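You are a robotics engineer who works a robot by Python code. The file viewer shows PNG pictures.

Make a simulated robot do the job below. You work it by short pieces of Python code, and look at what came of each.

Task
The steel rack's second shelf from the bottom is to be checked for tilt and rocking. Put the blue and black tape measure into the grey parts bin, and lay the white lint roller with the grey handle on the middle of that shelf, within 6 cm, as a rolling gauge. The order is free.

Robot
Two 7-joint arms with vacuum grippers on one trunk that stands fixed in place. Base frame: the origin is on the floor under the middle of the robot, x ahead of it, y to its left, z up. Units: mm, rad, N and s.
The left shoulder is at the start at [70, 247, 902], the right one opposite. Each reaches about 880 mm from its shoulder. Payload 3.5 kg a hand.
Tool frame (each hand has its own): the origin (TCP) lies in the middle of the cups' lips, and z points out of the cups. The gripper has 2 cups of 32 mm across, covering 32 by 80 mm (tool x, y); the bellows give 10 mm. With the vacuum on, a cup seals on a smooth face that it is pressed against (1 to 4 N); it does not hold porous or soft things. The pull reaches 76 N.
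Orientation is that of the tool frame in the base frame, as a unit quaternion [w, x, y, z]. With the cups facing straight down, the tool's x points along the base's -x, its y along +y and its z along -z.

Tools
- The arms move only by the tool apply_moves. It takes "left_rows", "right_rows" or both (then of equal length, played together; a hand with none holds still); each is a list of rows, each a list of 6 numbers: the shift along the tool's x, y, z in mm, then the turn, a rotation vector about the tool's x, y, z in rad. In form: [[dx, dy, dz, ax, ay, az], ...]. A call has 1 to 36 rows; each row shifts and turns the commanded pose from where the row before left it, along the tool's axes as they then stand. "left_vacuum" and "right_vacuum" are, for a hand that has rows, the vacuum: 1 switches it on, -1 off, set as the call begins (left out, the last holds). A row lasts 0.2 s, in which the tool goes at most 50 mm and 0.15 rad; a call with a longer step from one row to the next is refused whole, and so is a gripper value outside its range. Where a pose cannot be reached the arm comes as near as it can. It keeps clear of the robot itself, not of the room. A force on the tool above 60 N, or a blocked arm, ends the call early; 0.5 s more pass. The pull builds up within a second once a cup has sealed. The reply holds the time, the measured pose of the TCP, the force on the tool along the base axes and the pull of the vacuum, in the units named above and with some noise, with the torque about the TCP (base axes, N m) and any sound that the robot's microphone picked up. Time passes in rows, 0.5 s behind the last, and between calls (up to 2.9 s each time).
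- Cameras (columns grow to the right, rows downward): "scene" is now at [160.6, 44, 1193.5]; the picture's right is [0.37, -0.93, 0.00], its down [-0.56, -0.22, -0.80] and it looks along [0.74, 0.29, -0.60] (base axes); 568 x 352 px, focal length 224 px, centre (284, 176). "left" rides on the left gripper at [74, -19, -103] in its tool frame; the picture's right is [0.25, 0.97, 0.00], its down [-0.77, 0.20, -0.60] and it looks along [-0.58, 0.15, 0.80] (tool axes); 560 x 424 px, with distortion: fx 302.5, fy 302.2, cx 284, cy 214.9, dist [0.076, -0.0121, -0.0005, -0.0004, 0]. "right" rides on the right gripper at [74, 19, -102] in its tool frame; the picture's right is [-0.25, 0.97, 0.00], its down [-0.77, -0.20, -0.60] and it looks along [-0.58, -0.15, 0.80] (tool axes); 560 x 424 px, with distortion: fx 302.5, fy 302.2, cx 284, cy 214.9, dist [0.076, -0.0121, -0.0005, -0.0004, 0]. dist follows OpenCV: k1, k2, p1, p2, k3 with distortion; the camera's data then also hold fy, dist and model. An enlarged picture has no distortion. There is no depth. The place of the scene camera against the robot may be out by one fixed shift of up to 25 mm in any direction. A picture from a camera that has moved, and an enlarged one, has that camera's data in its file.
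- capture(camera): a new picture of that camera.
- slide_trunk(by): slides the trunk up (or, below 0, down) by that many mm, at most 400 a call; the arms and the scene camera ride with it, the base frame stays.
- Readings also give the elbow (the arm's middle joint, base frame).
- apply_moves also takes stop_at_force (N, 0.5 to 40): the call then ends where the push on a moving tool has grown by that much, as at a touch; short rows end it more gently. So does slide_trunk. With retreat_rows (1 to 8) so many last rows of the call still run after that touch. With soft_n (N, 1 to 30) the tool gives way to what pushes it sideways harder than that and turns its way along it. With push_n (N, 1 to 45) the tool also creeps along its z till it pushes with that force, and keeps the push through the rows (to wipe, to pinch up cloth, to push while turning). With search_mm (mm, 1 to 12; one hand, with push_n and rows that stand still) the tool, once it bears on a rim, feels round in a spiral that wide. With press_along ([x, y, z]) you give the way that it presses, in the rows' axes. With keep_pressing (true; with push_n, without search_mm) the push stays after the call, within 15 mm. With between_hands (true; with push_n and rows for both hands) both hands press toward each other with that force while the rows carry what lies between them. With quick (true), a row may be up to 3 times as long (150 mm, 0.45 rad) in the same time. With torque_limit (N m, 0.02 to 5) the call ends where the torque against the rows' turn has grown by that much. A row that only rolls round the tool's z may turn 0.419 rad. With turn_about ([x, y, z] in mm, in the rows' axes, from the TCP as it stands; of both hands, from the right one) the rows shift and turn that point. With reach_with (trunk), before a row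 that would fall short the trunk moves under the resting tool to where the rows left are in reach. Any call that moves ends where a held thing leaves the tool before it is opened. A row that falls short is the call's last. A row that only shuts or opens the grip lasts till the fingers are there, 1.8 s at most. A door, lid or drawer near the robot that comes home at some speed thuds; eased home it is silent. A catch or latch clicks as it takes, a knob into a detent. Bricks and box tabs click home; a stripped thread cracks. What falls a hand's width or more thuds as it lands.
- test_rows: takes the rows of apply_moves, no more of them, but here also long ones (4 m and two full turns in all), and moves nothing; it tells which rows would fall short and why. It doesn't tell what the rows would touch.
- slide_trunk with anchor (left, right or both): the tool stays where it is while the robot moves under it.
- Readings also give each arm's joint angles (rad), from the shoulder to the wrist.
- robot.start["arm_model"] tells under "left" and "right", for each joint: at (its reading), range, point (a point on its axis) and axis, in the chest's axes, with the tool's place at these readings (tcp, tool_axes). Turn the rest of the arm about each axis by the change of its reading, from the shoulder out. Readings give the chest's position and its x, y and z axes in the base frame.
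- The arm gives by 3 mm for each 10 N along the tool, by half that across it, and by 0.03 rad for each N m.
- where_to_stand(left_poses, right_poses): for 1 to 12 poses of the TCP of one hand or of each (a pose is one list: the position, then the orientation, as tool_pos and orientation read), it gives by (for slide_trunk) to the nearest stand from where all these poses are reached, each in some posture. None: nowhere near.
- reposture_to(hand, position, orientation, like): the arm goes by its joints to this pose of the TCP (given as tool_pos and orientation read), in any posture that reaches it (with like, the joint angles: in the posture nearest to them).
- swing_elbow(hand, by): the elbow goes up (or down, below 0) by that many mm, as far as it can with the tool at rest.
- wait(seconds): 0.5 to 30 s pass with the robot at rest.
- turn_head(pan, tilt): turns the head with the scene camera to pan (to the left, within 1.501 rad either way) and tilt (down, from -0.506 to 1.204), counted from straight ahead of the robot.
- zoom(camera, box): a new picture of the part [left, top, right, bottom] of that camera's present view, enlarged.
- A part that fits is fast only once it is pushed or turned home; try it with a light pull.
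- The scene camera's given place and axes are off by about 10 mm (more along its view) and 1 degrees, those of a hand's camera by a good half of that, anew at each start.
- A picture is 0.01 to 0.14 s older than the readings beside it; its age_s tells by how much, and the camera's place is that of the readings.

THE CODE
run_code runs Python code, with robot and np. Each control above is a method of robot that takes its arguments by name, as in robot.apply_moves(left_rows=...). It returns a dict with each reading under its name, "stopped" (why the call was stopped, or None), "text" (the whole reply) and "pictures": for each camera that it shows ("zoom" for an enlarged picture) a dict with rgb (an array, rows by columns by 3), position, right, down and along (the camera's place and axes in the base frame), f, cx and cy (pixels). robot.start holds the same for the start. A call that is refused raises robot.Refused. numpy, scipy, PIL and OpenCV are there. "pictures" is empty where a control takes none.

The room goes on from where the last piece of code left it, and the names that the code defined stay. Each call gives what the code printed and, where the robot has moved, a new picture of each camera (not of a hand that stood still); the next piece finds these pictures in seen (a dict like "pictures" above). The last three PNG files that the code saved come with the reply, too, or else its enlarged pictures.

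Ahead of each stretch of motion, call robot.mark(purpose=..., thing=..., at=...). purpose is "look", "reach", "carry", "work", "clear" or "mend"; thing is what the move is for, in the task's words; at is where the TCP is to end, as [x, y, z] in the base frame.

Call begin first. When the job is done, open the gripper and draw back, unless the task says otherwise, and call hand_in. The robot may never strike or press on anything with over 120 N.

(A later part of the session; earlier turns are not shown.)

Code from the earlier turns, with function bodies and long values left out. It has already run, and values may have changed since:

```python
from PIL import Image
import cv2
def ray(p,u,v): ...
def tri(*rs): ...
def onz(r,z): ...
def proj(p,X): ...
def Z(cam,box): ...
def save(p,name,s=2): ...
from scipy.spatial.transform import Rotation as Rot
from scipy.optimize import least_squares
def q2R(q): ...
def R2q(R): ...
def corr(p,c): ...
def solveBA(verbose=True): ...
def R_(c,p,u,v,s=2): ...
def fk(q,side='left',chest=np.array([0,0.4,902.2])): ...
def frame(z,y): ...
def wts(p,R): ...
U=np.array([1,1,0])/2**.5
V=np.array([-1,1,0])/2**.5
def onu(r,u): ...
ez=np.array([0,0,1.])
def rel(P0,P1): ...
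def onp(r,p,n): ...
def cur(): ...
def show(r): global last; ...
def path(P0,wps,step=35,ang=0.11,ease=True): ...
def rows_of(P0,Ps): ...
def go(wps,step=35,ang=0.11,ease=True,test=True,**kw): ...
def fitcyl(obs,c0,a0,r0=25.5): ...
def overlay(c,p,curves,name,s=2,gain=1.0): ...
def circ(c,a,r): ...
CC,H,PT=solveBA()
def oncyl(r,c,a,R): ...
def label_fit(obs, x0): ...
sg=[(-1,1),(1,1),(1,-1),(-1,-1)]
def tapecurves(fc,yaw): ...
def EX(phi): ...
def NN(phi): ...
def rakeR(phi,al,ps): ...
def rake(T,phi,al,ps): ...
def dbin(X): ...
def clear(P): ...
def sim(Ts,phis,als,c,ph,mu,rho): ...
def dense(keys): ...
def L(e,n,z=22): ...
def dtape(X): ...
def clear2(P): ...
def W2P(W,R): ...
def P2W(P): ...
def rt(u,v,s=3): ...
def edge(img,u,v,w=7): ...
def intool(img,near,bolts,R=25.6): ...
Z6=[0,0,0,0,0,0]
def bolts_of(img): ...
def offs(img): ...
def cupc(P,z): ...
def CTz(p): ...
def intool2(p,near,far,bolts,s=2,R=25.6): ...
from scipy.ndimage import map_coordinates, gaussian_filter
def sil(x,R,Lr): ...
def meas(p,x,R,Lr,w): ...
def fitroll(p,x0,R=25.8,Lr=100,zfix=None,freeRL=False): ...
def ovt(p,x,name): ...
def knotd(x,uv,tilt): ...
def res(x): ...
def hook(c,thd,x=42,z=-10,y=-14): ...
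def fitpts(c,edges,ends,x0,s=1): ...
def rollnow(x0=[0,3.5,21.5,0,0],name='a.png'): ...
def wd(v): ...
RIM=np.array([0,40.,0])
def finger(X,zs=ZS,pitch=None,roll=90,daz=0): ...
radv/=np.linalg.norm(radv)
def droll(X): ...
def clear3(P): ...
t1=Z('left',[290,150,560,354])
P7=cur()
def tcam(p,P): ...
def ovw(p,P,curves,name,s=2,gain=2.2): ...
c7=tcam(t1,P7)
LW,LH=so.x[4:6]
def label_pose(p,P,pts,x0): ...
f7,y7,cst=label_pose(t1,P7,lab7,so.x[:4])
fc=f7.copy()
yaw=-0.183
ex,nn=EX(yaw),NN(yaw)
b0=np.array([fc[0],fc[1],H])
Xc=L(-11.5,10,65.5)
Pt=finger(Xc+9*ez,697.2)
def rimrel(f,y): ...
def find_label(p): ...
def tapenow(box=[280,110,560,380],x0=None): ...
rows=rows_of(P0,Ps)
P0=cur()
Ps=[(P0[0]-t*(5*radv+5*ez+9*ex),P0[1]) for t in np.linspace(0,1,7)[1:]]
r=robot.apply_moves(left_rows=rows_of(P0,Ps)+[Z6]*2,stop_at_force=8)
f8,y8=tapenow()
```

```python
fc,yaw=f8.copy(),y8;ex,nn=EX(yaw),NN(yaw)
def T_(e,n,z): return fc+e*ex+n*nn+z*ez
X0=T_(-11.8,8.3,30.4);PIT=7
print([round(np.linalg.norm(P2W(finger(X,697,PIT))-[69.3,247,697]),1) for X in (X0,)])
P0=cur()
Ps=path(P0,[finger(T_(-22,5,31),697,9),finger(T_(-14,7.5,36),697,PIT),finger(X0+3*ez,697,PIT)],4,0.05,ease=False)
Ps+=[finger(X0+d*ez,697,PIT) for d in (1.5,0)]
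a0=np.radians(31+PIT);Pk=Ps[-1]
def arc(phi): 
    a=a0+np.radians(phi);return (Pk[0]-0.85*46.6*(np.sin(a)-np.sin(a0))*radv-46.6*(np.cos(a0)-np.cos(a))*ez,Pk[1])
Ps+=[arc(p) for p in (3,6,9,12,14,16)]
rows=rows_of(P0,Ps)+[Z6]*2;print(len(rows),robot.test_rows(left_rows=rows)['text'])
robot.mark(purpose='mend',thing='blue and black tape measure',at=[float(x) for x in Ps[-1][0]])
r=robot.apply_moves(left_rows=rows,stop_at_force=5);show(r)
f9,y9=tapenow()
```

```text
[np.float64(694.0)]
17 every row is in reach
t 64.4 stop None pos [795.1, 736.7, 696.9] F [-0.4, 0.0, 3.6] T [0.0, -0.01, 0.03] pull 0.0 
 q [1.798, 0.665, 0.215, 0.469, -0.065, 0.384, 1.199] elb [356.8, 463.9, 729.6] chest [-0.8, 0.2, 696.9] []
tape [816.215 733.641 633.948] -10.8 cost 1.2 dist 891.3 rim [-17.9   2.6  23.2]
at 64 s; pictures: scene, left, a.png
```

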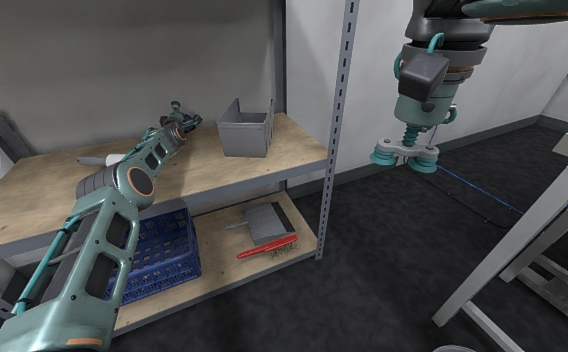

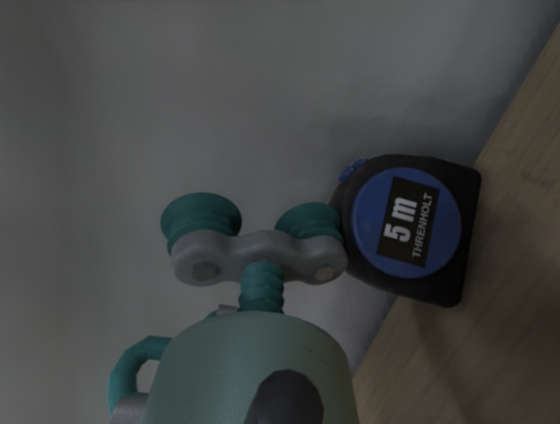

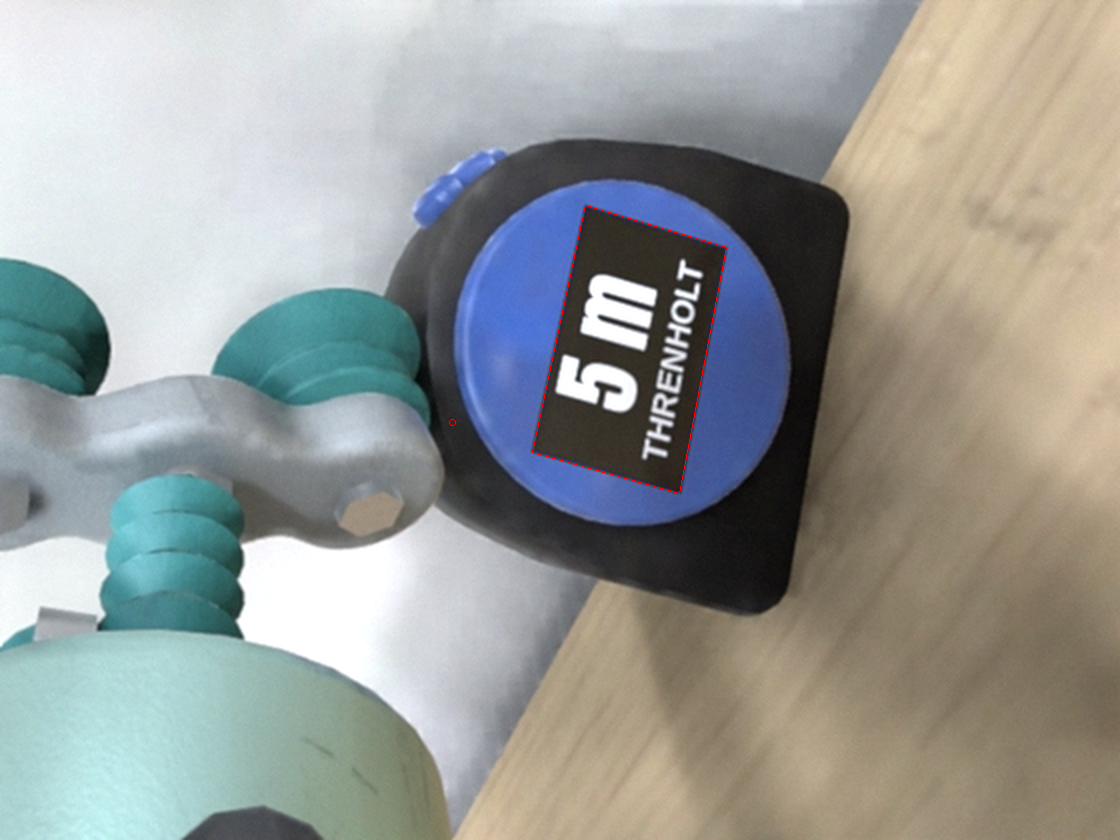

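```python
def cup_edges(p):
    im=gaussian_filter(p['rgb'].astype(float),(.7,.7,0));m=((im[:,:,1]-im[:,:,0])/(im[:,:,1]+5));E=[]
    for u in range(0,im.shape[1],3):
        col=m[:,u];k=np.where(col>0.28)[0]
        if len(k)>12 and im[k[0]+4,u,2]<1.2*im[k[0]+4,u,1]: E.append((u+.5,k[0]))
    return E
def swivel(zp=None):
    p=Z('left',[150,150,370,315]);c=CTz(p);E=cup_edges(p)
    E=[e for e in E if e[1]<(115+e[0]*0.17)+12]
    def res(x):
        R=Rot.from_rotvec([x[0],x[1],0]).as_matrix();pv=np.array([0,0,x[2]]);r=[]
        for u,v in E:
            o,d=ray(c,u,v);o=R.T@(o-pv-[0,0,x[3]])+pv;d=R.T@d;X=o-d*o[2]/d[2];r.append(np.hypot(X[0],abs(X[1])-24)-16.1)
        return r+[(x[2]-(zp or -22))*(0.02 if zp is None else 10),x[3]*3]
    s=least_squares(res,[0.1,0,-22,0],loss='soft_l1',f_scale=0.2);x=s.x
    R=Rot.from_rotvec([x[0],x[1],0]).as_matrix();pv=np.array([0,0,x[2]])
    print('swivel',np.degrees(x[:2]),x[2:],round(s.cost,2),len(E));return R@(RIM-pv)+pv
rm=swivel();P=cur();X=P[0]+P[1]@rm-f9;print(rm,[X@EX(y9),X@NN(y9),X[2]])
t3=Z('left',[300,180,393,290]);Image.fromarray(np.clip(t3['rgb']*3.,0,255).astype(np.uint8)).resize((1120,840),Image.LANCZOS).save('a.png')
```

```text
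swivel [13.126 -1.941] [-16.659   0.134] 1.04 112
[-0.714 35.172  8.637] [np.float64(-12.753820817580682), np.float64(8.674626397823117), np.float64(29.09430887221731)]
at 64 s; pictures: a.png
```

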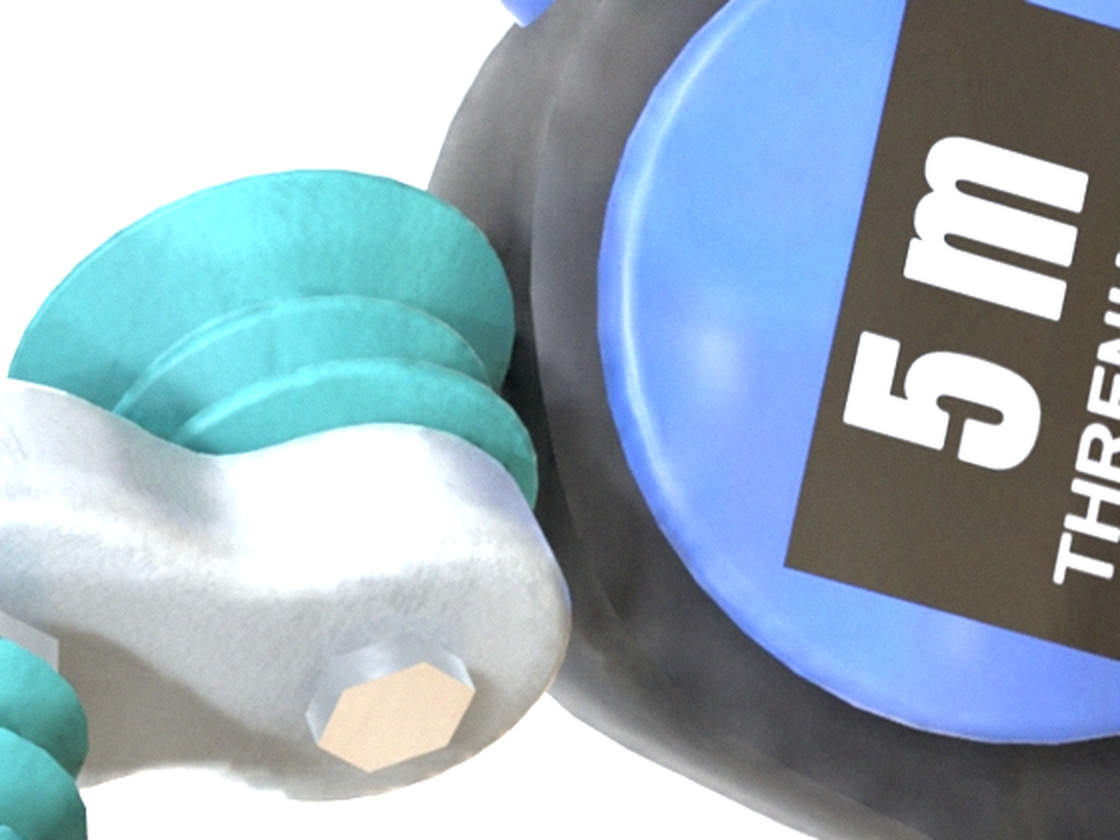

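```python
robot.mark(purpose='work',thing='blue and black tape measure',at=[float(x) for x in cur()[0]-110*ex])
P0=cur();Ps=[(P0[0]-a*ex-b*nn,P0[1]) for a,b in [(0.4,0.4),(1,0.9),(2,1.3),(3.5,1.5),(5,1.5),(6.5,1.5),(8,1.5),(9.5,1.5)]]
r=robot.apply_moves(left_rows=rows_of(P0,Ps),push_n=7,press_along=[float(v) for v in P0[1].T@-ez]);show(r)
f9,y9=tapenow();rm=swivel(-17);P=cur();X=P[0]+P[1]@rm-f9;print(rm,[X@EX(y9),X@NN(y9),X[2]])
```

```text
t 66.5 stop None pos [784.6, 736.1, 691.6] F [-0.3, 0.5, 0.1] T [-0.02, 0.04, 0.01] pull 0.0 
 q [1.866, 0.693, 0.188, 0.595, -0.082, 0.449, 1.169] elb [346.6, 470.1, 747.7] chest [-0.7, 0.3, 696.8] []
tape [814.923 732.356 633.645] -10.7 cost 1.8 dist 889.5 rim [-27.2   1.4  18.2]
swivel [12.831 -0.32 ] [-16.997  -0.679] 1.22 112
[-0.119 35.226  8.459] [np.float64(-21.724037858018512), np.float64(6.968386425455333), np.float64(23.950222221570016)]
at 67 s; pictures: scene, left, a.png
```

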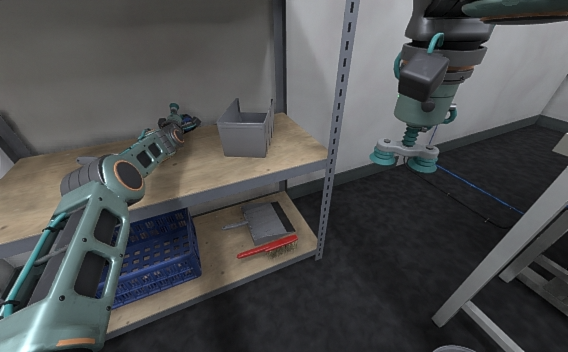

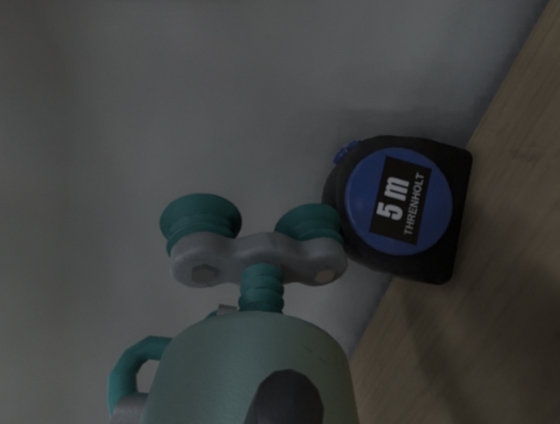

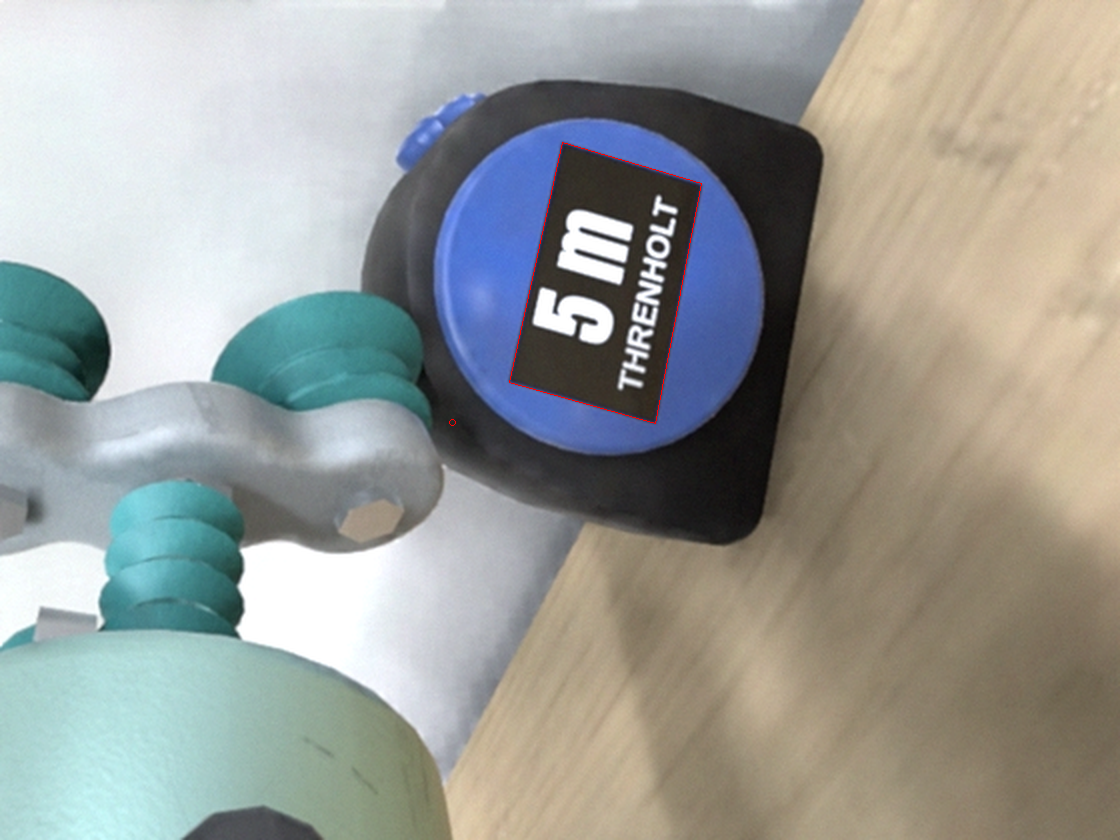

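```python
fc,yaw=f9.copy(),y9;ex,nn=EX(yaw),NN(yaw)
X0=T_(-9.0,6.0,30.8);print(np.linalg.norm(P2W(finger(X0,697,PIT))-[69.3,247,697]))
P0=cur()
Ps=path(P0,[finger(T_(-25,3,26),697,PIT),finger(T_(-19,3.5,33),697,PIT),finger(T_(-11.5,5,37),697,PIT),finger(X0+3*ez,697,PIT)],4.5,0.05,ease=False)
Ps+=[finger(X0+d*ez,697,PIT) for d in (1.5,0)]
a0=np.radians(24.2+PIT);Pk=Ps[-1]
def arc(phi,extra=0): 
    a=a0+np.radians(phi);return (Pk[0]-0.9*43.9*(np.sin(a)-np.sin(a0))*radv-(43.9*(np.cos(a0)-np.cos(a))+extra)*ez,Pk[1])
Ps+=[arc(p,p/13*1.2) for p in (3,6,9,11,13)]+[arc(13,2.2)]
rows=rows_of(P0,Ps)+[Z6]*2;print(len(rows),robot.test_rows(left_rows=rows)['text'])
robot.mark(purpose='mend',thing='blue and black tape measure',at=[float(x) for x in Ps[-1][0]])
r=robot.apply_moves(left_rows=rows,stop_at_force=10);show(r)
def look():
    global f9,y9
    f9,y9=tapenow(x0=[f9[0],f9[1],y9,633]);rm=swivel(-17);P=cur();X=P[0]+P[1]@rm-f9;print('true rim',np.round([X@EX(y9),X@NN(y9),X[2]],1))
look()
```

```text
694.1092560667882
17 every row is in reach
t 70.1 stop None pos [797.2, 733.3, 697.8] F [0.3, -0.1, 3.7] T [0.0, -0.05, 0.01] pull 0.0 
 q [1.791, 0.665, 0.229, 0.456, -0.072, 0.375, 1.197] elb [352.3, 461.2, 729.5] chest [-0.8, 0.1, 696.9] []
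tape [816.178 732.448 633.625] -10.8 cost 1.4 dist 890.6 rim [-15.1   0.5  24.5]
swivel [12.981 -1.487] [-16.998   0.248] 1.05 113
true rim [-9.9  6.4 30.3]
at 70 s; pictures: scene, left, a.png
```

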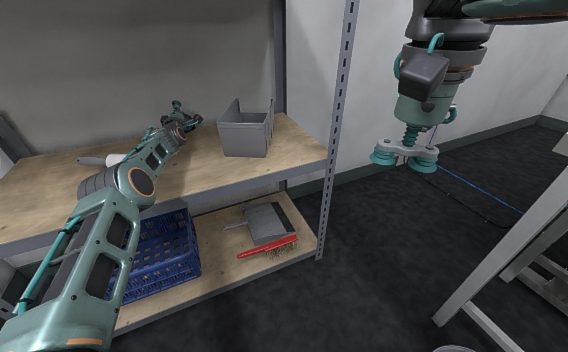

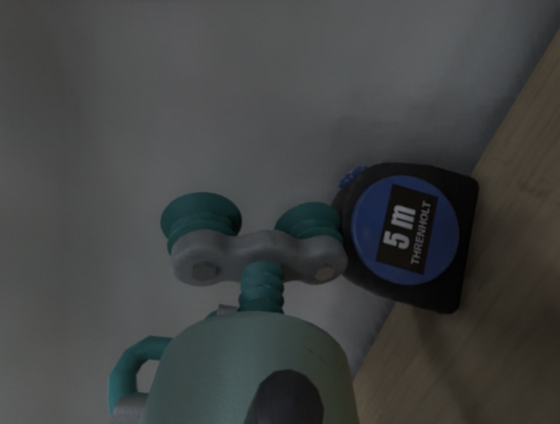

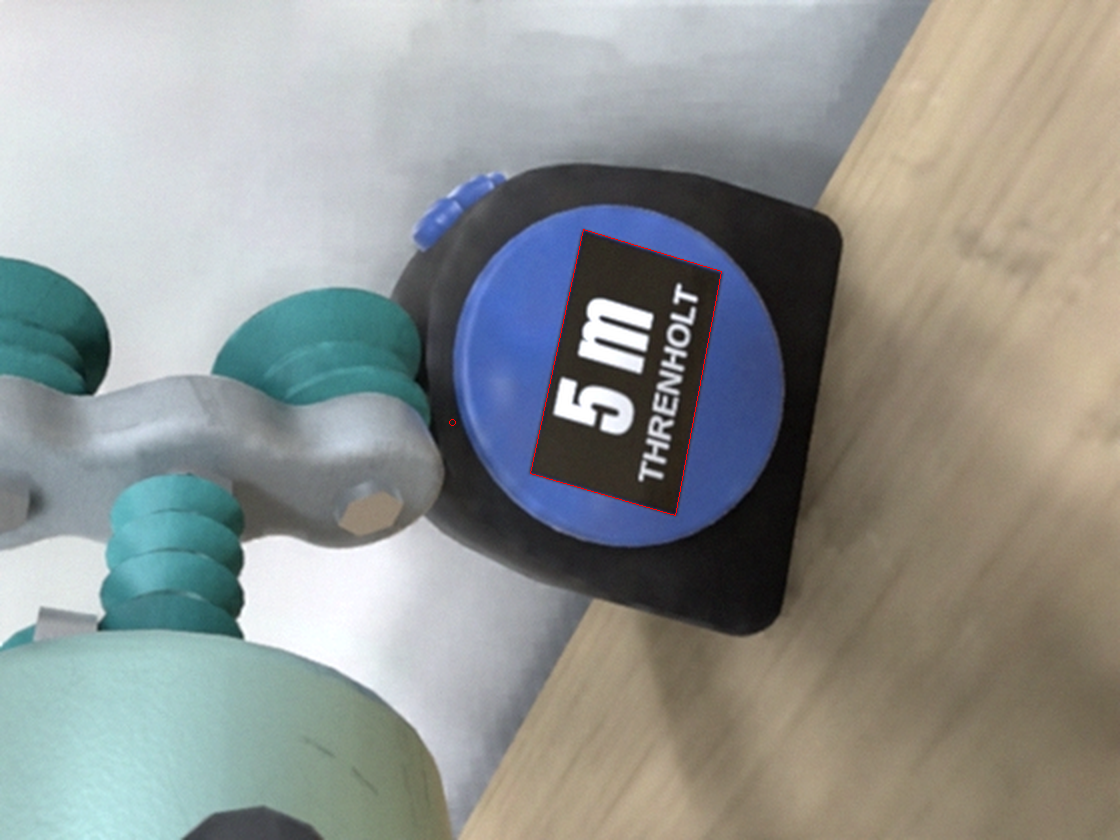

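```python
robot.mark(purpose='work',thing='blue and black tape measure',at=[float(x) for x in cur()[0]+70*V])
def drag(az,ds,n=10,keep=True):
    P0=cur();d=EX(np.radians(az));Ps=[(P0[0]+a*d,P0[1]) for a in ds]
    r=robot.apply_moves(left_rows=rows_of(P0,Ps),push_n=n,press_along=[float(v) for v in P0[1].T@-ez],keep_pressing=keep);show(r);return r
r=drag(133,[0,0,1,2.5,4,5.5,7,9,9,9,9]);look();print(r['text'][-400:])
```

```text
t 72.5 stop None pos [792.2, 736.3, 697.4] F [0.6, -2.4, 9.2] T [-0.03, -0.1, -0.02] pull 0.1 
 q [1.798, 0.681, 0.223, 0.476, -0.093, 0.391, 1.192] elb [354.4, 464.4, 726.4] chest [-0.1, -0.4, 695.0] []
tape [816.463 730.884 634.95 ] -10.6 cost 1.2 dist 890.0 rim [-20.9   4.1  22.8]
swivel [11.685  8.004] [-17.002   0.454] 2.25 122
true rim [-13.9   6.8  28. ]
ue: [-0.04, 0.05, -0.03]
right_pull: 0.2
right_joint angles: [2.89, -0.148, 0.648, 1.381, 0.354, -1.464, 0.307]
right_elbow: [183.9, -174.0, 1027.3]
left joints allow a turn about the tool's z of: [6.283, -3.84]
trunk travel left (down, up): [-192.0, 648.0]
chest position: [-0.1, -0.4, 695.0]
chest axes: [[1.0, 0.0, 0.0009], [0.0, 1.0, 0.001], [-0.0009, -0.001, 1.0]]
head pan, tilt: [0.377, 0.649]
at 73 s; pictures: scene, left, a.png
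```

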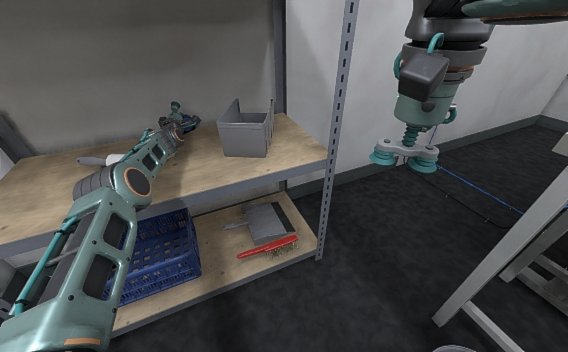

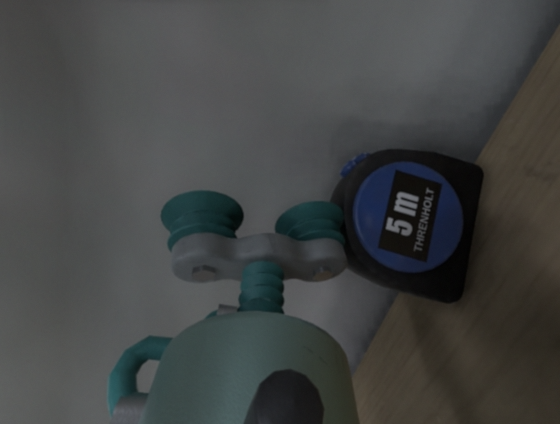

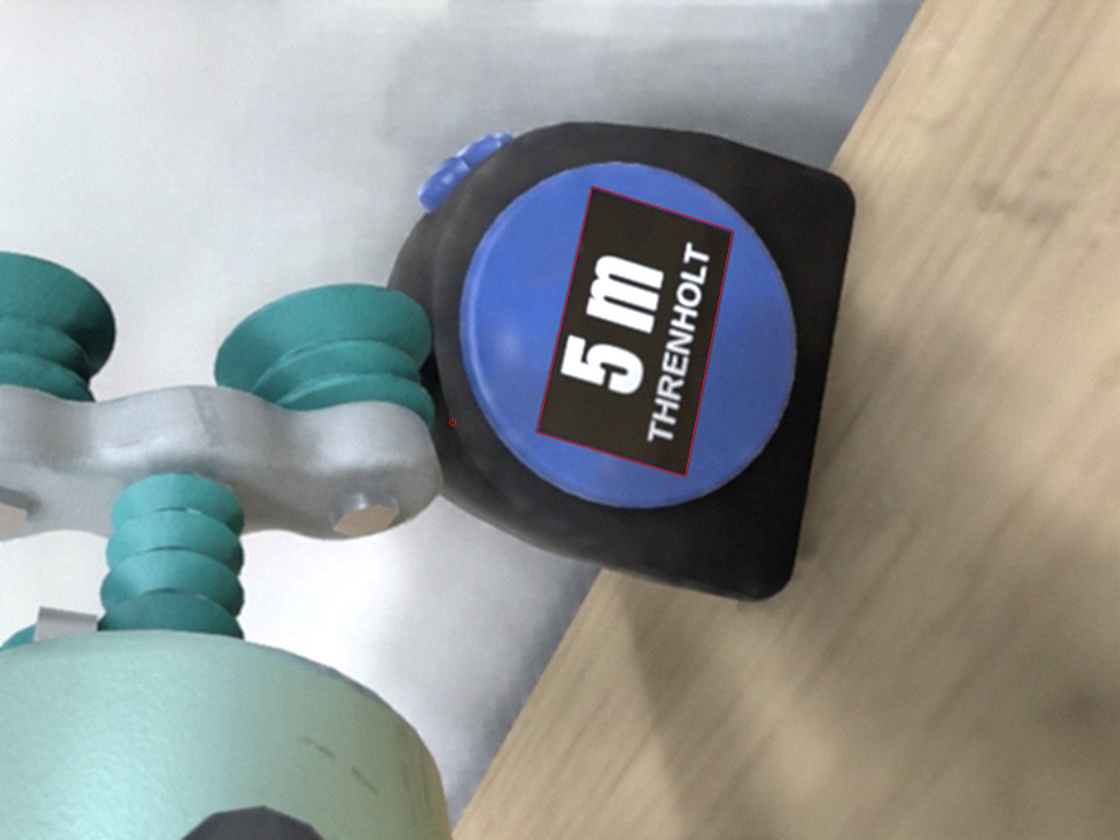

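```python
def ortho(p,P,f,y,rng=((-60,120),(-80,60)),s=4):
    c=tcam(p,P);es=np.arange(*rng[0],1/s);ns=np.arange(*rng[1],1/s);E,N=np.meshgrid(es,ns[::-1])
    X=f+E[...,None]*EX(y)+N[...,None]*NN(y)-34.5*ez-c['position']
    u=c['cx']+c['f']*(X@c['right'])/(X@c['along']);v=c['cy']+c['f']*(X@c['down'])/(X@c['along'])
    return cv2.remap(p['rgb'],(u-.5).astype(np.float32),(v-.5).astype(np.float32),cv2.INTER_CUBIC)
pn=Z('left',[280,110,560,380]);Pn=cur()
oa=ortho(t1,P7,f7,y7);ob_=ortho(pn,Pn,f9,y9)
Image.fromarray(np.clip(np.hstack([oa,ob_])*2.2,0,255).astype(np.uint8)).save('a.png')
for p,P,f,y,pts in ((t1,P7,f7,y7,[(1055,0),(958,153),(617,660),(497,840)]),(pn,Pn,f9,y9,[(922,0),(832,168),(600,570),(452,840)])):
    c=tcam(p,P);print([np.round([(X-f)@EX(y),(X-f)@NN(y),(X-f)@U],1).tolist() for X in [onz(ray(c,u/2,v/2),f[2]-34.5) for u,v in pts]])
```

```text
[[61.1, 4.9, 38.9], [43.1, 16.2, 38.0], [-32.5, 69.0, 38.1], [-68.4, 93.7, 37.9]]
[[66.7, -1.5, 36.4], [42.2, 13.6, 35.0], [-32.8, 66.4, 36.3], [-104.5, 113.1, 34.4]]
at 73 s; pictures: a.png
```

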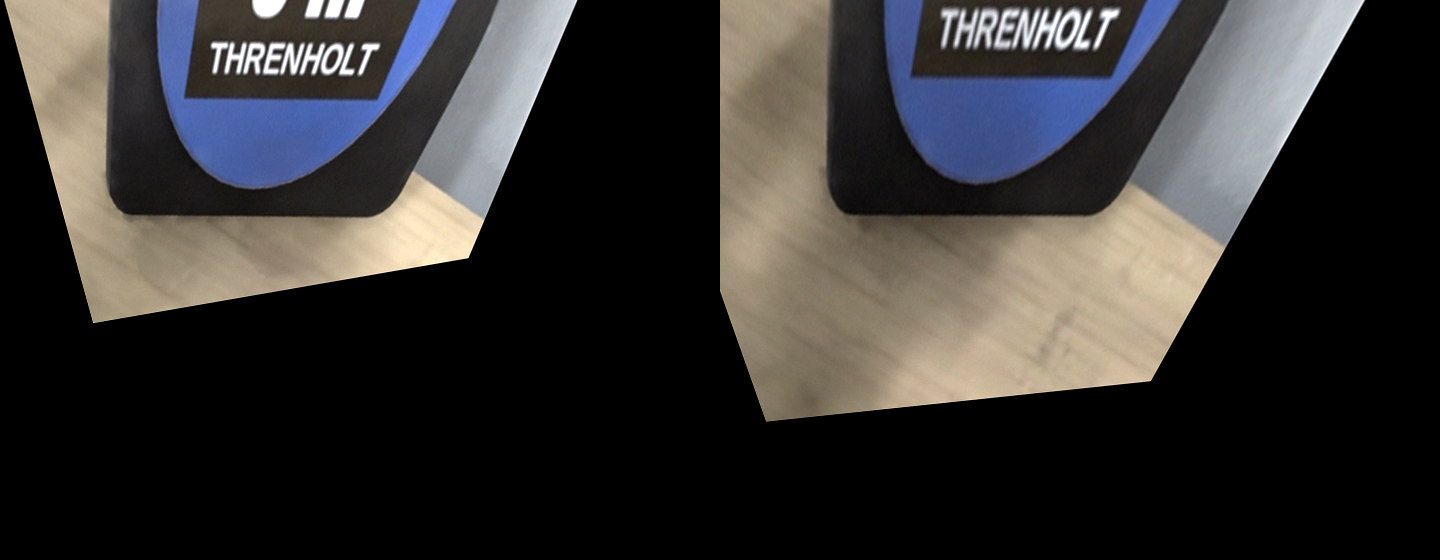

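```python
robot.mark(purpose='work',thing='blue and black tape measure',at=[float(x) for x in cur()[0]-50*nn-12*ez])
Pstart=cur()
r=drag(-96,[1,3,5,7,9,11,13,15,17,19,21,22],n=5)
def pose6(box=[270,60,560,380],R0=None,c0=None):
    p=Z('left',box);P=cur();q=find_label(p);c=tcam(p,P);best=None
    for qq in (q,q[::-1]):
        for k in range(4):
            pts=qq[k:]+qq[:k]
            def res(x):
                R=Rot.from_rotvec(x[3:]).as_matrix()@R0
                return np.concatenate([2*proj(c,x[:3]+R@np.array([sx*LW/2,0,sz*LH/2]))-uv for uv,(sx,sz) in zip(pts,sg)]+[x[3:]*2])
            s=least_squares(res,list(c0)+[0,0,0])
            if best is None or s.cost<best.cost: best=s
    x=best.x;R=Rot.from_rotvec(x[3:]).as_matrix()@R0
    ovw(p,P,[[x[:3]+R@np.array([sx*LW/2,0,sz*LH/2]) for sx,sz in sg+sg[:1]]],'a.png');return x[:3],R,best.cost
R0=np.array([ex,nn,ez]).T
c6,R6,cst=pose6(R0=R0,c0=fc);print(c6,np.degrees(Rot.from_matrix(R0.T@R6).as_rotvec()),cst)
rm=swivel(-17);P=cur();print(R6.T@(P[0]+P[1]@rm-c6))
```

```text
t 75.2 stop None pos [789.0, 718.4, 693.4] F [-1.3, 0.0, 4.3] T [0.02, 0.01, -0.04] pull 0.1 
 q [1.913, 0.689, 0.197, 0.686, -0.075, 0.501, 1.14] elb [343.9, 471.4, 761.5] chest [0.1, -0.0, 695.0] []
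[814.713 723.374 631.359] [17.131  0.286  0.024] 0.49017962766857526
swivel [13.011 -1.079] [-16.996  -1.447] 1.45 108
[-15.529   7.687  27.028]
at 75 s; pictures: scene, left, a.png
```

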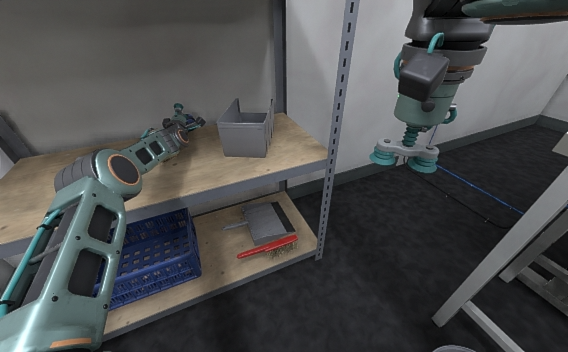

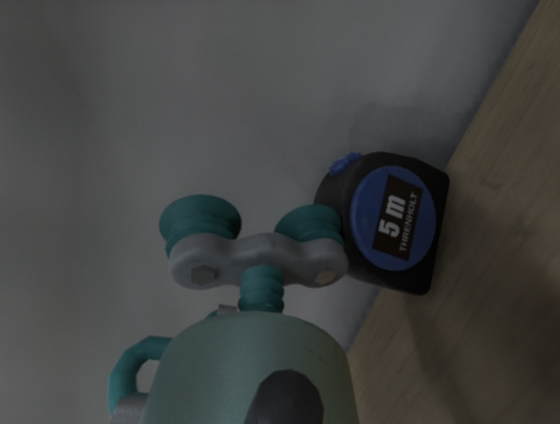

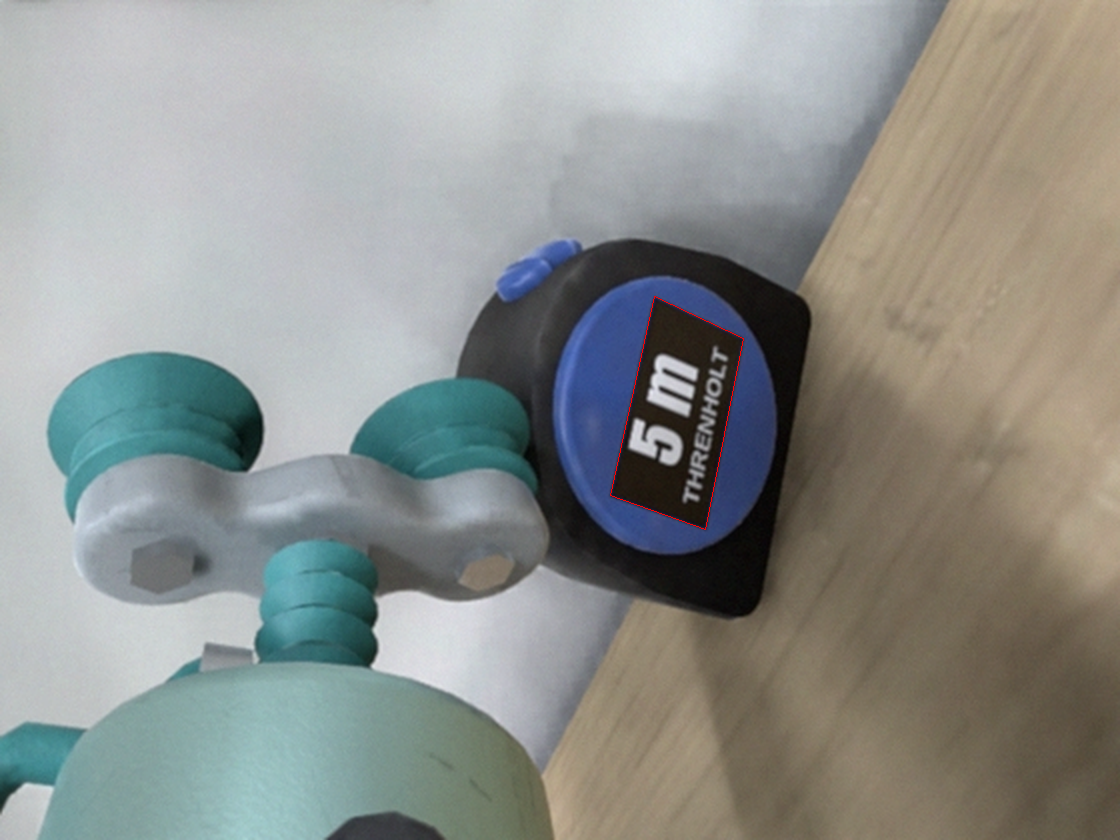

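```python
r=drag(-98,[2,4,6,8,10,12,14,16,18,20],n=3)
try:
    c6,R6,cst=pose6(R0=Rot.from_rotvec(ex*0.3).as_matrix()@R6,c0=c6);print(c6,np.degrees(Rot.from_matrix(R0.T@R6).as_rotvec()),cst)
except Exception as e: print('no label',e)
```

```text
t 77.6 stop None pos [787.7, 697.9, 685.4] F [-0.4, -0.2, 0.2] T [0.01, 0.01, -0.01] pull 0.0 
 q [1.97, 0.691, 0.188, 0.815, -0.063, 0.586, 1.115] elb [339.8, 470.1, 777.3] chest [-0.5, 0.6, 696.0] []
no label max() iterable argument is empty
at 78 s; pictures: scene, left, 245_zoom.png
```

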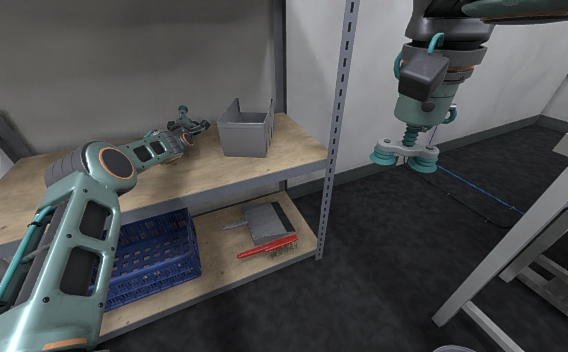

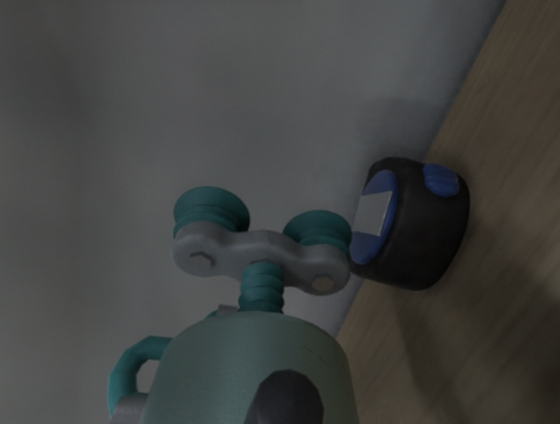

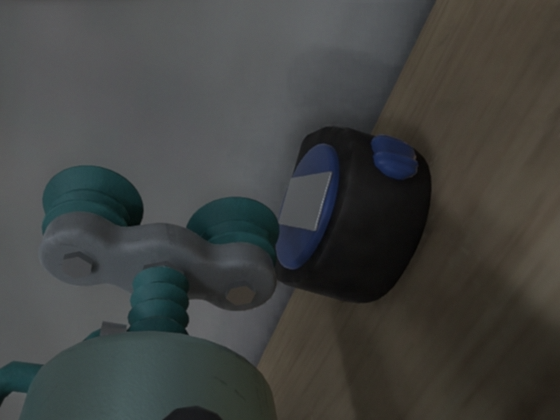

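```python
print(r['text'])
t4=Z('left',[310,130,510,310]);P8=cur()
Image.fromarray(np.clip(t4['rgb']*2.5,0,255).astype(np.uint8)).resize((1120,840),Image.LANCZOS).save('a.png')
print(t4['position'],seen['left']['position'])
```

```text
t: 77.6
left_tool_pos: [787.7, 697.9, 685.4]
left_orientation: [0.658, -0.585, 0.313, -0.356]
left_contact_force: [-0.4, -0.2, 0.2]
left_still pressing with: 3
left_wrist_torque: [0.01, 0.01, -0.01]
left_pull: 0.0
left_joint angles: [1.97, 0.691, 0.188, 0.815, -0.063, 0.586, 1.115]
left_elbow: [339.8, 470.1, 777.3]
right_tool_pos: [458.5, 4.3, 836.7]
right_orientation: [0.0, 0.001, 1.0, 0.0]
right_contact_force: [-0.2, -0.1, 0.1]
right_wrist_torque: [-0.03, -0.01, 0.01]
right_pull: 0.1
right_joint angles: [2.89, -0.148, 0.648, 1.381, 0.354, -1.466, 0.307]
right_elbow: [183.9, -174.0, 1027.3]
left joints allow a turn about the tool's z of: [6.283, -3.665]
trunk travel left (down, up): [-192.0, 648.0]
chest position: [-0.5, 0.6, 696.0]
chest axes: [[1.0, 0.0, -0.0001], [0.0, 1.0, -0.0002], [0.0001, 0.0002, 1.0]]
head pan, tilt: [0.377, 0.649]
[740.8 579.3 693.7] [740.8 579.3 693.7]
at 78 s; pictures: a.png
```

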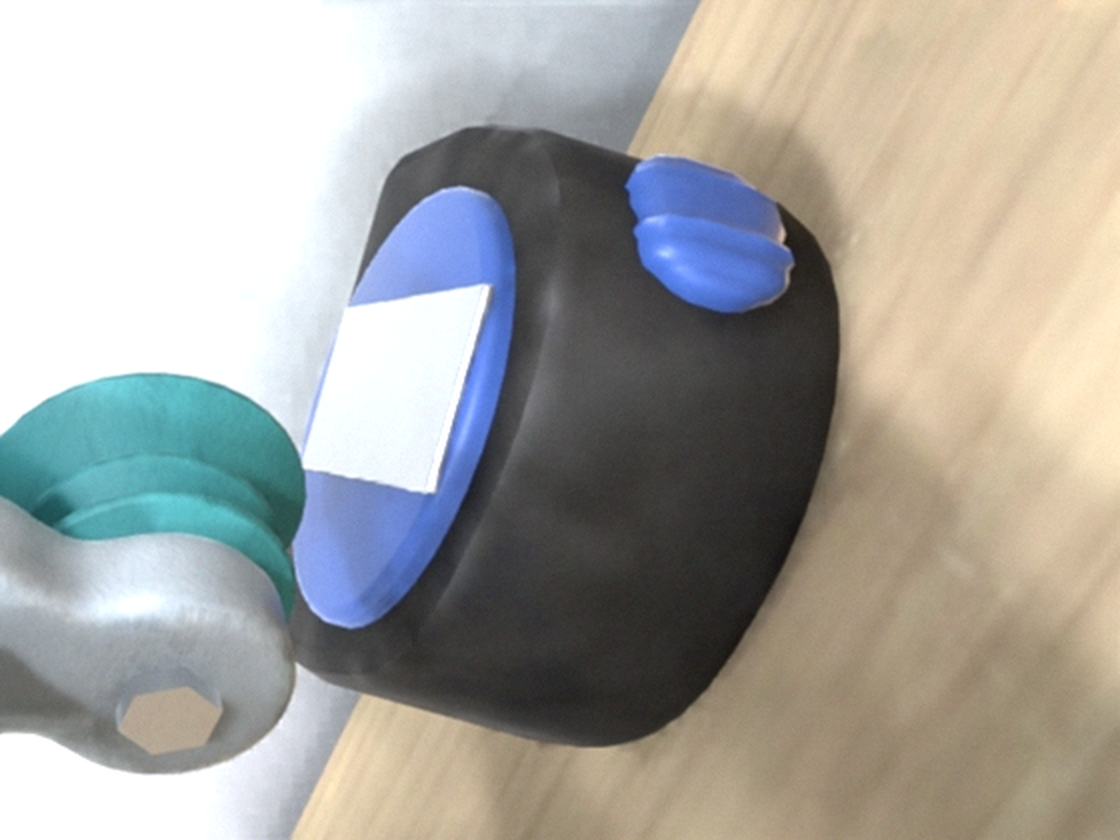

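```python
print([round(np.linalg.norm(onp(ray(c7,u/2,v/2),f7+1.5*NN(y7),NN(y7))-f7),1) for u,v in [(690,145),(478,350),(720,601),(927,400)]])
def fitdisc(p,P,pts,c0,s=2,RD=26.8,zfix=None):
    c=tcam(p,P)
    def res(x): return [np.linalg.norm(onz(ray(c,u/s,v/s),x[2])-x)-RD for u,v in pts]+([] if zfix is None else [(x[2]-zfix)*0.5])
    so=least_squares(res,c0,loss='soft_l1');return so.x,so.cost
cd_,cst=fitdisc(t4,P8,[(460,186),(500,208),(515,270),(500,380),(460,500),(400,590),(350,628),(310,600),(295,550),(400,225)],[812,705,637]);print(cd_,cst,np.hypot(cd_[0]-69.5,cd_[1]-247))
c=tcam(t4,P8);print([onz(ray(c,u/2,v/2),cd_[2]+2.5)-cd_ for u,v in [(345,306),(486,284),(428,491),(304,468)]])
print(P8[0]+P8[1]@RIM)
print([onz(ray(c,u/2,v/2),H)@U for u,v in [(700,0),(630,150),(360,695),(292,840)]])
```

```text
[np.float64(26.6), np.float64(26.9), np.float64(26.3), np.float64(26.2)]
[813.899 711.398 634.107] 3.252350883143395 877.3798094523037
[array([18.002, 14.552,  2.5  ]), array([  2.329, -26.501,   2.5  ]), array([-17.068, -19.49 ,   2.5  ]), array([-2.657, 19.898,  2.5  ])]
[791.792 700.379 645.687]
[np.float64(1133.3698537711673), np.float64(1132.4478873747546), np.float64(1133.8924655385765), np.float64(1132.915149778775)]
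at 78 s; pictures: none, as the robot has not moved
```

```python
rv=np.array([cd_[0]-69.5,cd_[1]-247,0]);rv/=np.linalg.norm(rv)
Xd=np.array([cd_[0],cd_[1],637.5])-13*rv;PIT=-14
print(np.linalg.norm(P2W(finger(Xd,696,PIT))-[69.3,247,696]))
robot.mark(purpose='reach',thing='blue and black tape measure',at=[float(x) for x in finger(Xd,696,PIT)[0]])
r=go([finger(Xd-6*rv+12*ez,696,-4),finger(Xd+7*ez,696,PIT)],step=8,ang=0.1)
P0=cur();Ps=[(P0[0]-d*ez,P0[1]) for d in (2.5,4.5,6,7,8,9,10,11,12)]
r=robot.apply_moves(left_rows=rows_of(P0,Ps),stop_at_force=3);show(r)
def discnow(c0,box=None,zfix=634.6):
    P=cur()
    if box is None:
        u,v=proj(tcam(seen['left'],P),c0);box=[max(0,min(360,u-100)),max(0,min(224,v-100))];box=[int(box[0]),int(box[1]),int(box[0])+200,int(box[1])+200]
    p=Z('left',box);im=gaussian_filter(p['rgb'].astype(float),(.7,.7,0));blue=((im[:,:,2]>1.45*im[:,:,0]+3)&(im[:,:,2]>1.25*im[:,:,1])).astype(np.uint8)
    c=tcam(p,P);ys_,xs_=np.nonzero(cv2.morphologyEx(blue,cv2.MORPH_OPEN,np.ones((2,2))))
    d=np.outer((xs_+.5-c['cx'])/c['f'],c['right'])+np.outer((ys_+.5-c['cy'])/c['f'],c['down'])+c['along'];X=c['position']+d*((zfix-c['position'][2])/d[:,2])[:,None]
    cc=np.array(c0[:2],float)
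    for rad_ in (42,36,31):
        k=np.linalg.norm(X[:,:2]-cc,axis=1)<rad_;hull=cv2.convexHull(X[k,:2].astype(np.float32))[:,0]
        cc=least_squares(lambda x:np.linalg.norm(hull-x,axis=1)-26.8,cc,loss='cauchy',f_scale=1.5).x
    cc=np.array([*cc,zfix]);ovw(p,P,[circ(cc,ez,26.8),[cc]],'a.png',gain=2.0);print('disc',cc,round(np.hypot(cc[0]-69.5,cc[1]-247),1));return cc
if r['stopped']:
    robot.mark(purpose='work',thing='blue and black tape measure',at=[float(x) for x in cur()[0]-205*rv])
    azr=np.degrees(np.arctan2(-rv[1],-rv[0]))
    r=drag(azr,[1,3,6,10,14,18,22,26,29],n=7)
cd2=discnow(cd_-15*rv)
```

```text
690.370481703055
t 79.2 stop None pos [810.3, 710.4, 683.0] F [0.1, 0.2, 0.1] T [0.0, 0.03, -0.01] pull 0.1 
 q [1.854, 0.607, 0.265, 0.4, 0.131, -0.061, 1.157] elb [364.8, 447.3, 751.4] chest [-0.5, 0.6, 696.0] []
t 81.4 stop None pos [810.7, 710.9, 671.8] F [-0.3, 0.4, 1.1] T [0.02, 0.04, -0.01] pull 0.1 
 q [1.838, 0.611, 0.271, 0.408, 0.122, -0.038, 1.161] elb [364.4, 444.9, 743.4] chest [-0.4, 0.6, 696.0] []
disc [813.022 714.04  634.6  ] 878.0
at 81 s; pictures: scene, left, a.png
```

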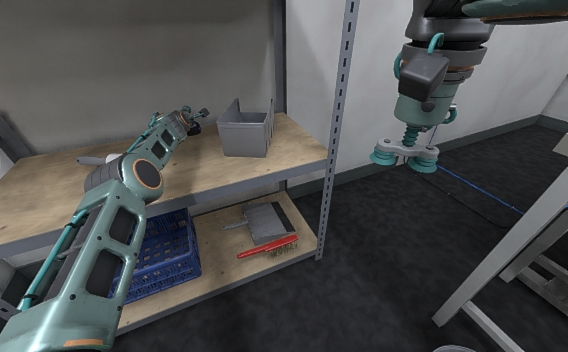

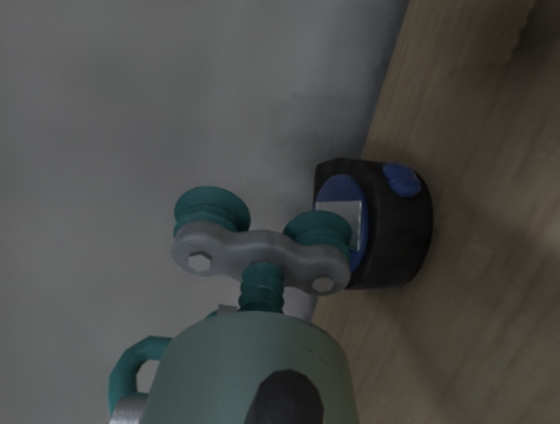

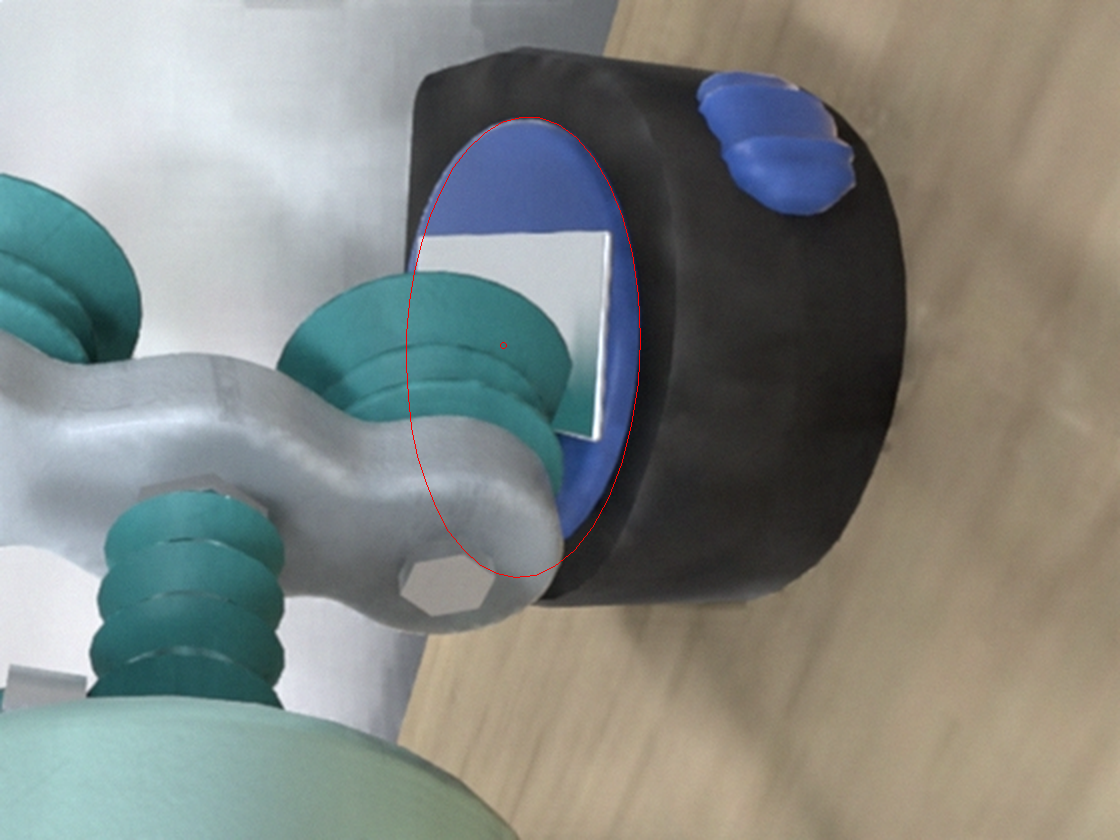

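```python
robot.mark(purpose='work',thing='blue and black tape measure',at=[float(x) for x in cur()[0]-205*rv])
azr=np.degrees(np.arctan2(-rv[1],-rv[0]))
r=drag(azr,[0,1,3,6,10,14,18,22,26,30,33],n=7)
cd2=discnow(cd2-15*rv)
```

```text
t 84.0 stop None pos [781.7, 690.7, 667.6] F [1.7, 0.5, 6.8] T [0.01, -0.04, 0.0] pull 0.0 
 q [2.075, 0.686, 0.215, 0.843, 0.145, 0.208, 1.108] elb [329.2, 468.7, 804.5] chest [-1.0, 0.1, 696.1] []
disc [791.687 697.359 634.6  ] 851.1
at 84 s; pictures: scene, left, a.png
```

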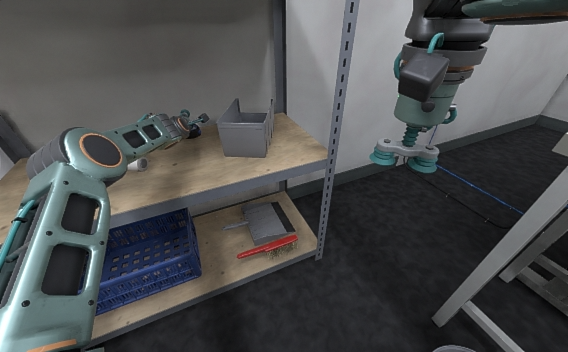

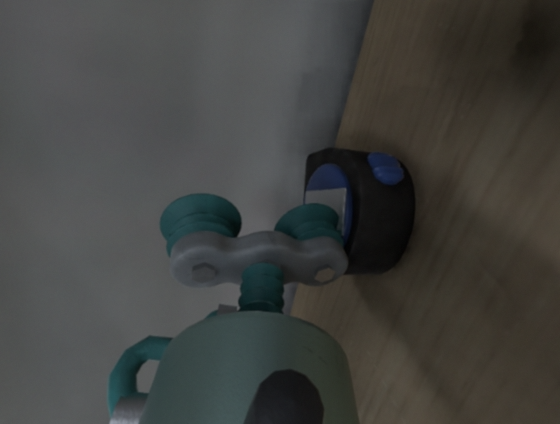

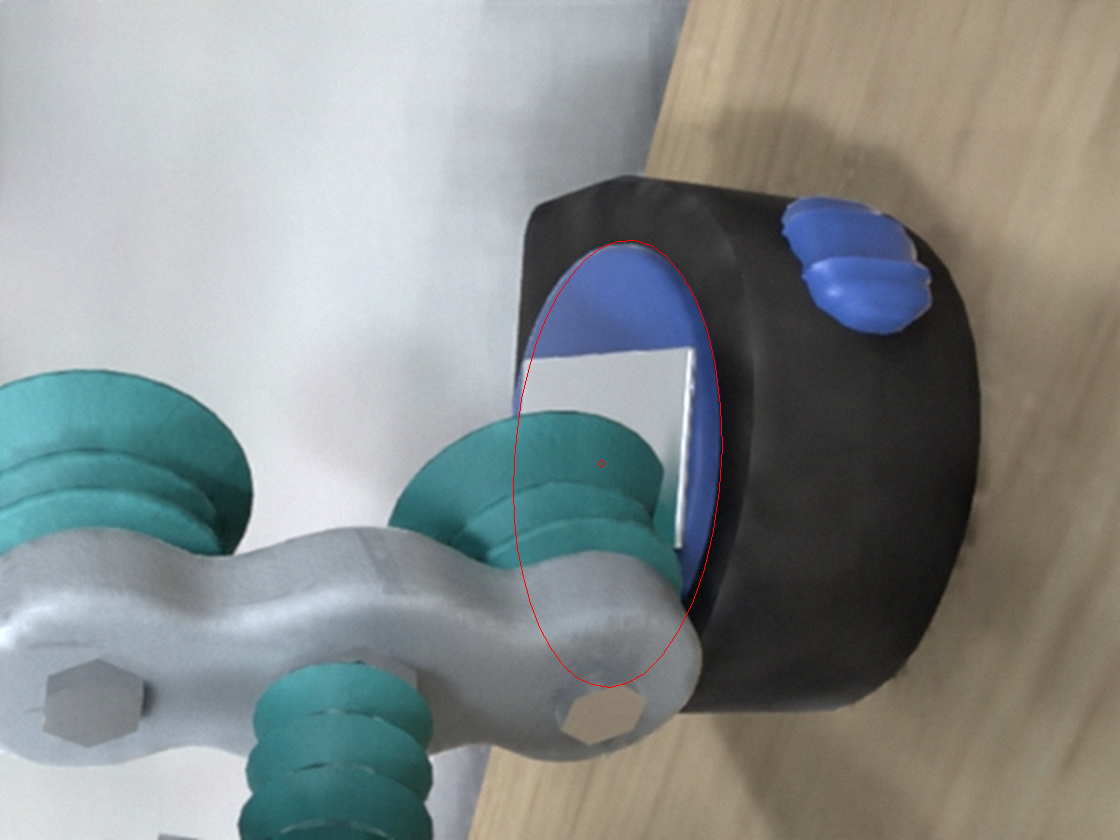

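```python
P0=cur();az2=azr-1.5;d=EX(np.radians(az2))
cs=[clear3((P0[0]+a*d,P0[1])) for a in range(0,190,15)];print([c['cam_bin'] for c in cs],[c['cup_rol'] for c in cs])
ds=list(np.cumsum([2,4,7]+[10]*16+[6,3,1]))
if min(c['cam_bin'] for c in cs)>18:
    r=drag(az2,ds,n=6,keep=False)
    cd3=discnow(cd2+ds[-1]*d)
```

```text
[38, 34, 31, 27, 24, 28, 37, 47, 57, 68, 80, 93, 106] [171, 158, 145, 132, 120, 109, 98, 89, 80, 73, 68, 66, 65]
t 88.6 stop None pos [624.3, 599.9, 668.2] F [1.5, 0.8, 5.6] T [0.01, -0.04, -0.01] pull 0.0 
 q [2.728, 0.864, -0.028, 1.815, 0.3, 0.723, 1.035] elb [188.2, 515.8, 893.6] chest [-0.9, 0.2, 696.1] []
disc [635.944 606.979 634.6  ] 671.2
at 89 s; pictures: scene, left, a.png
```

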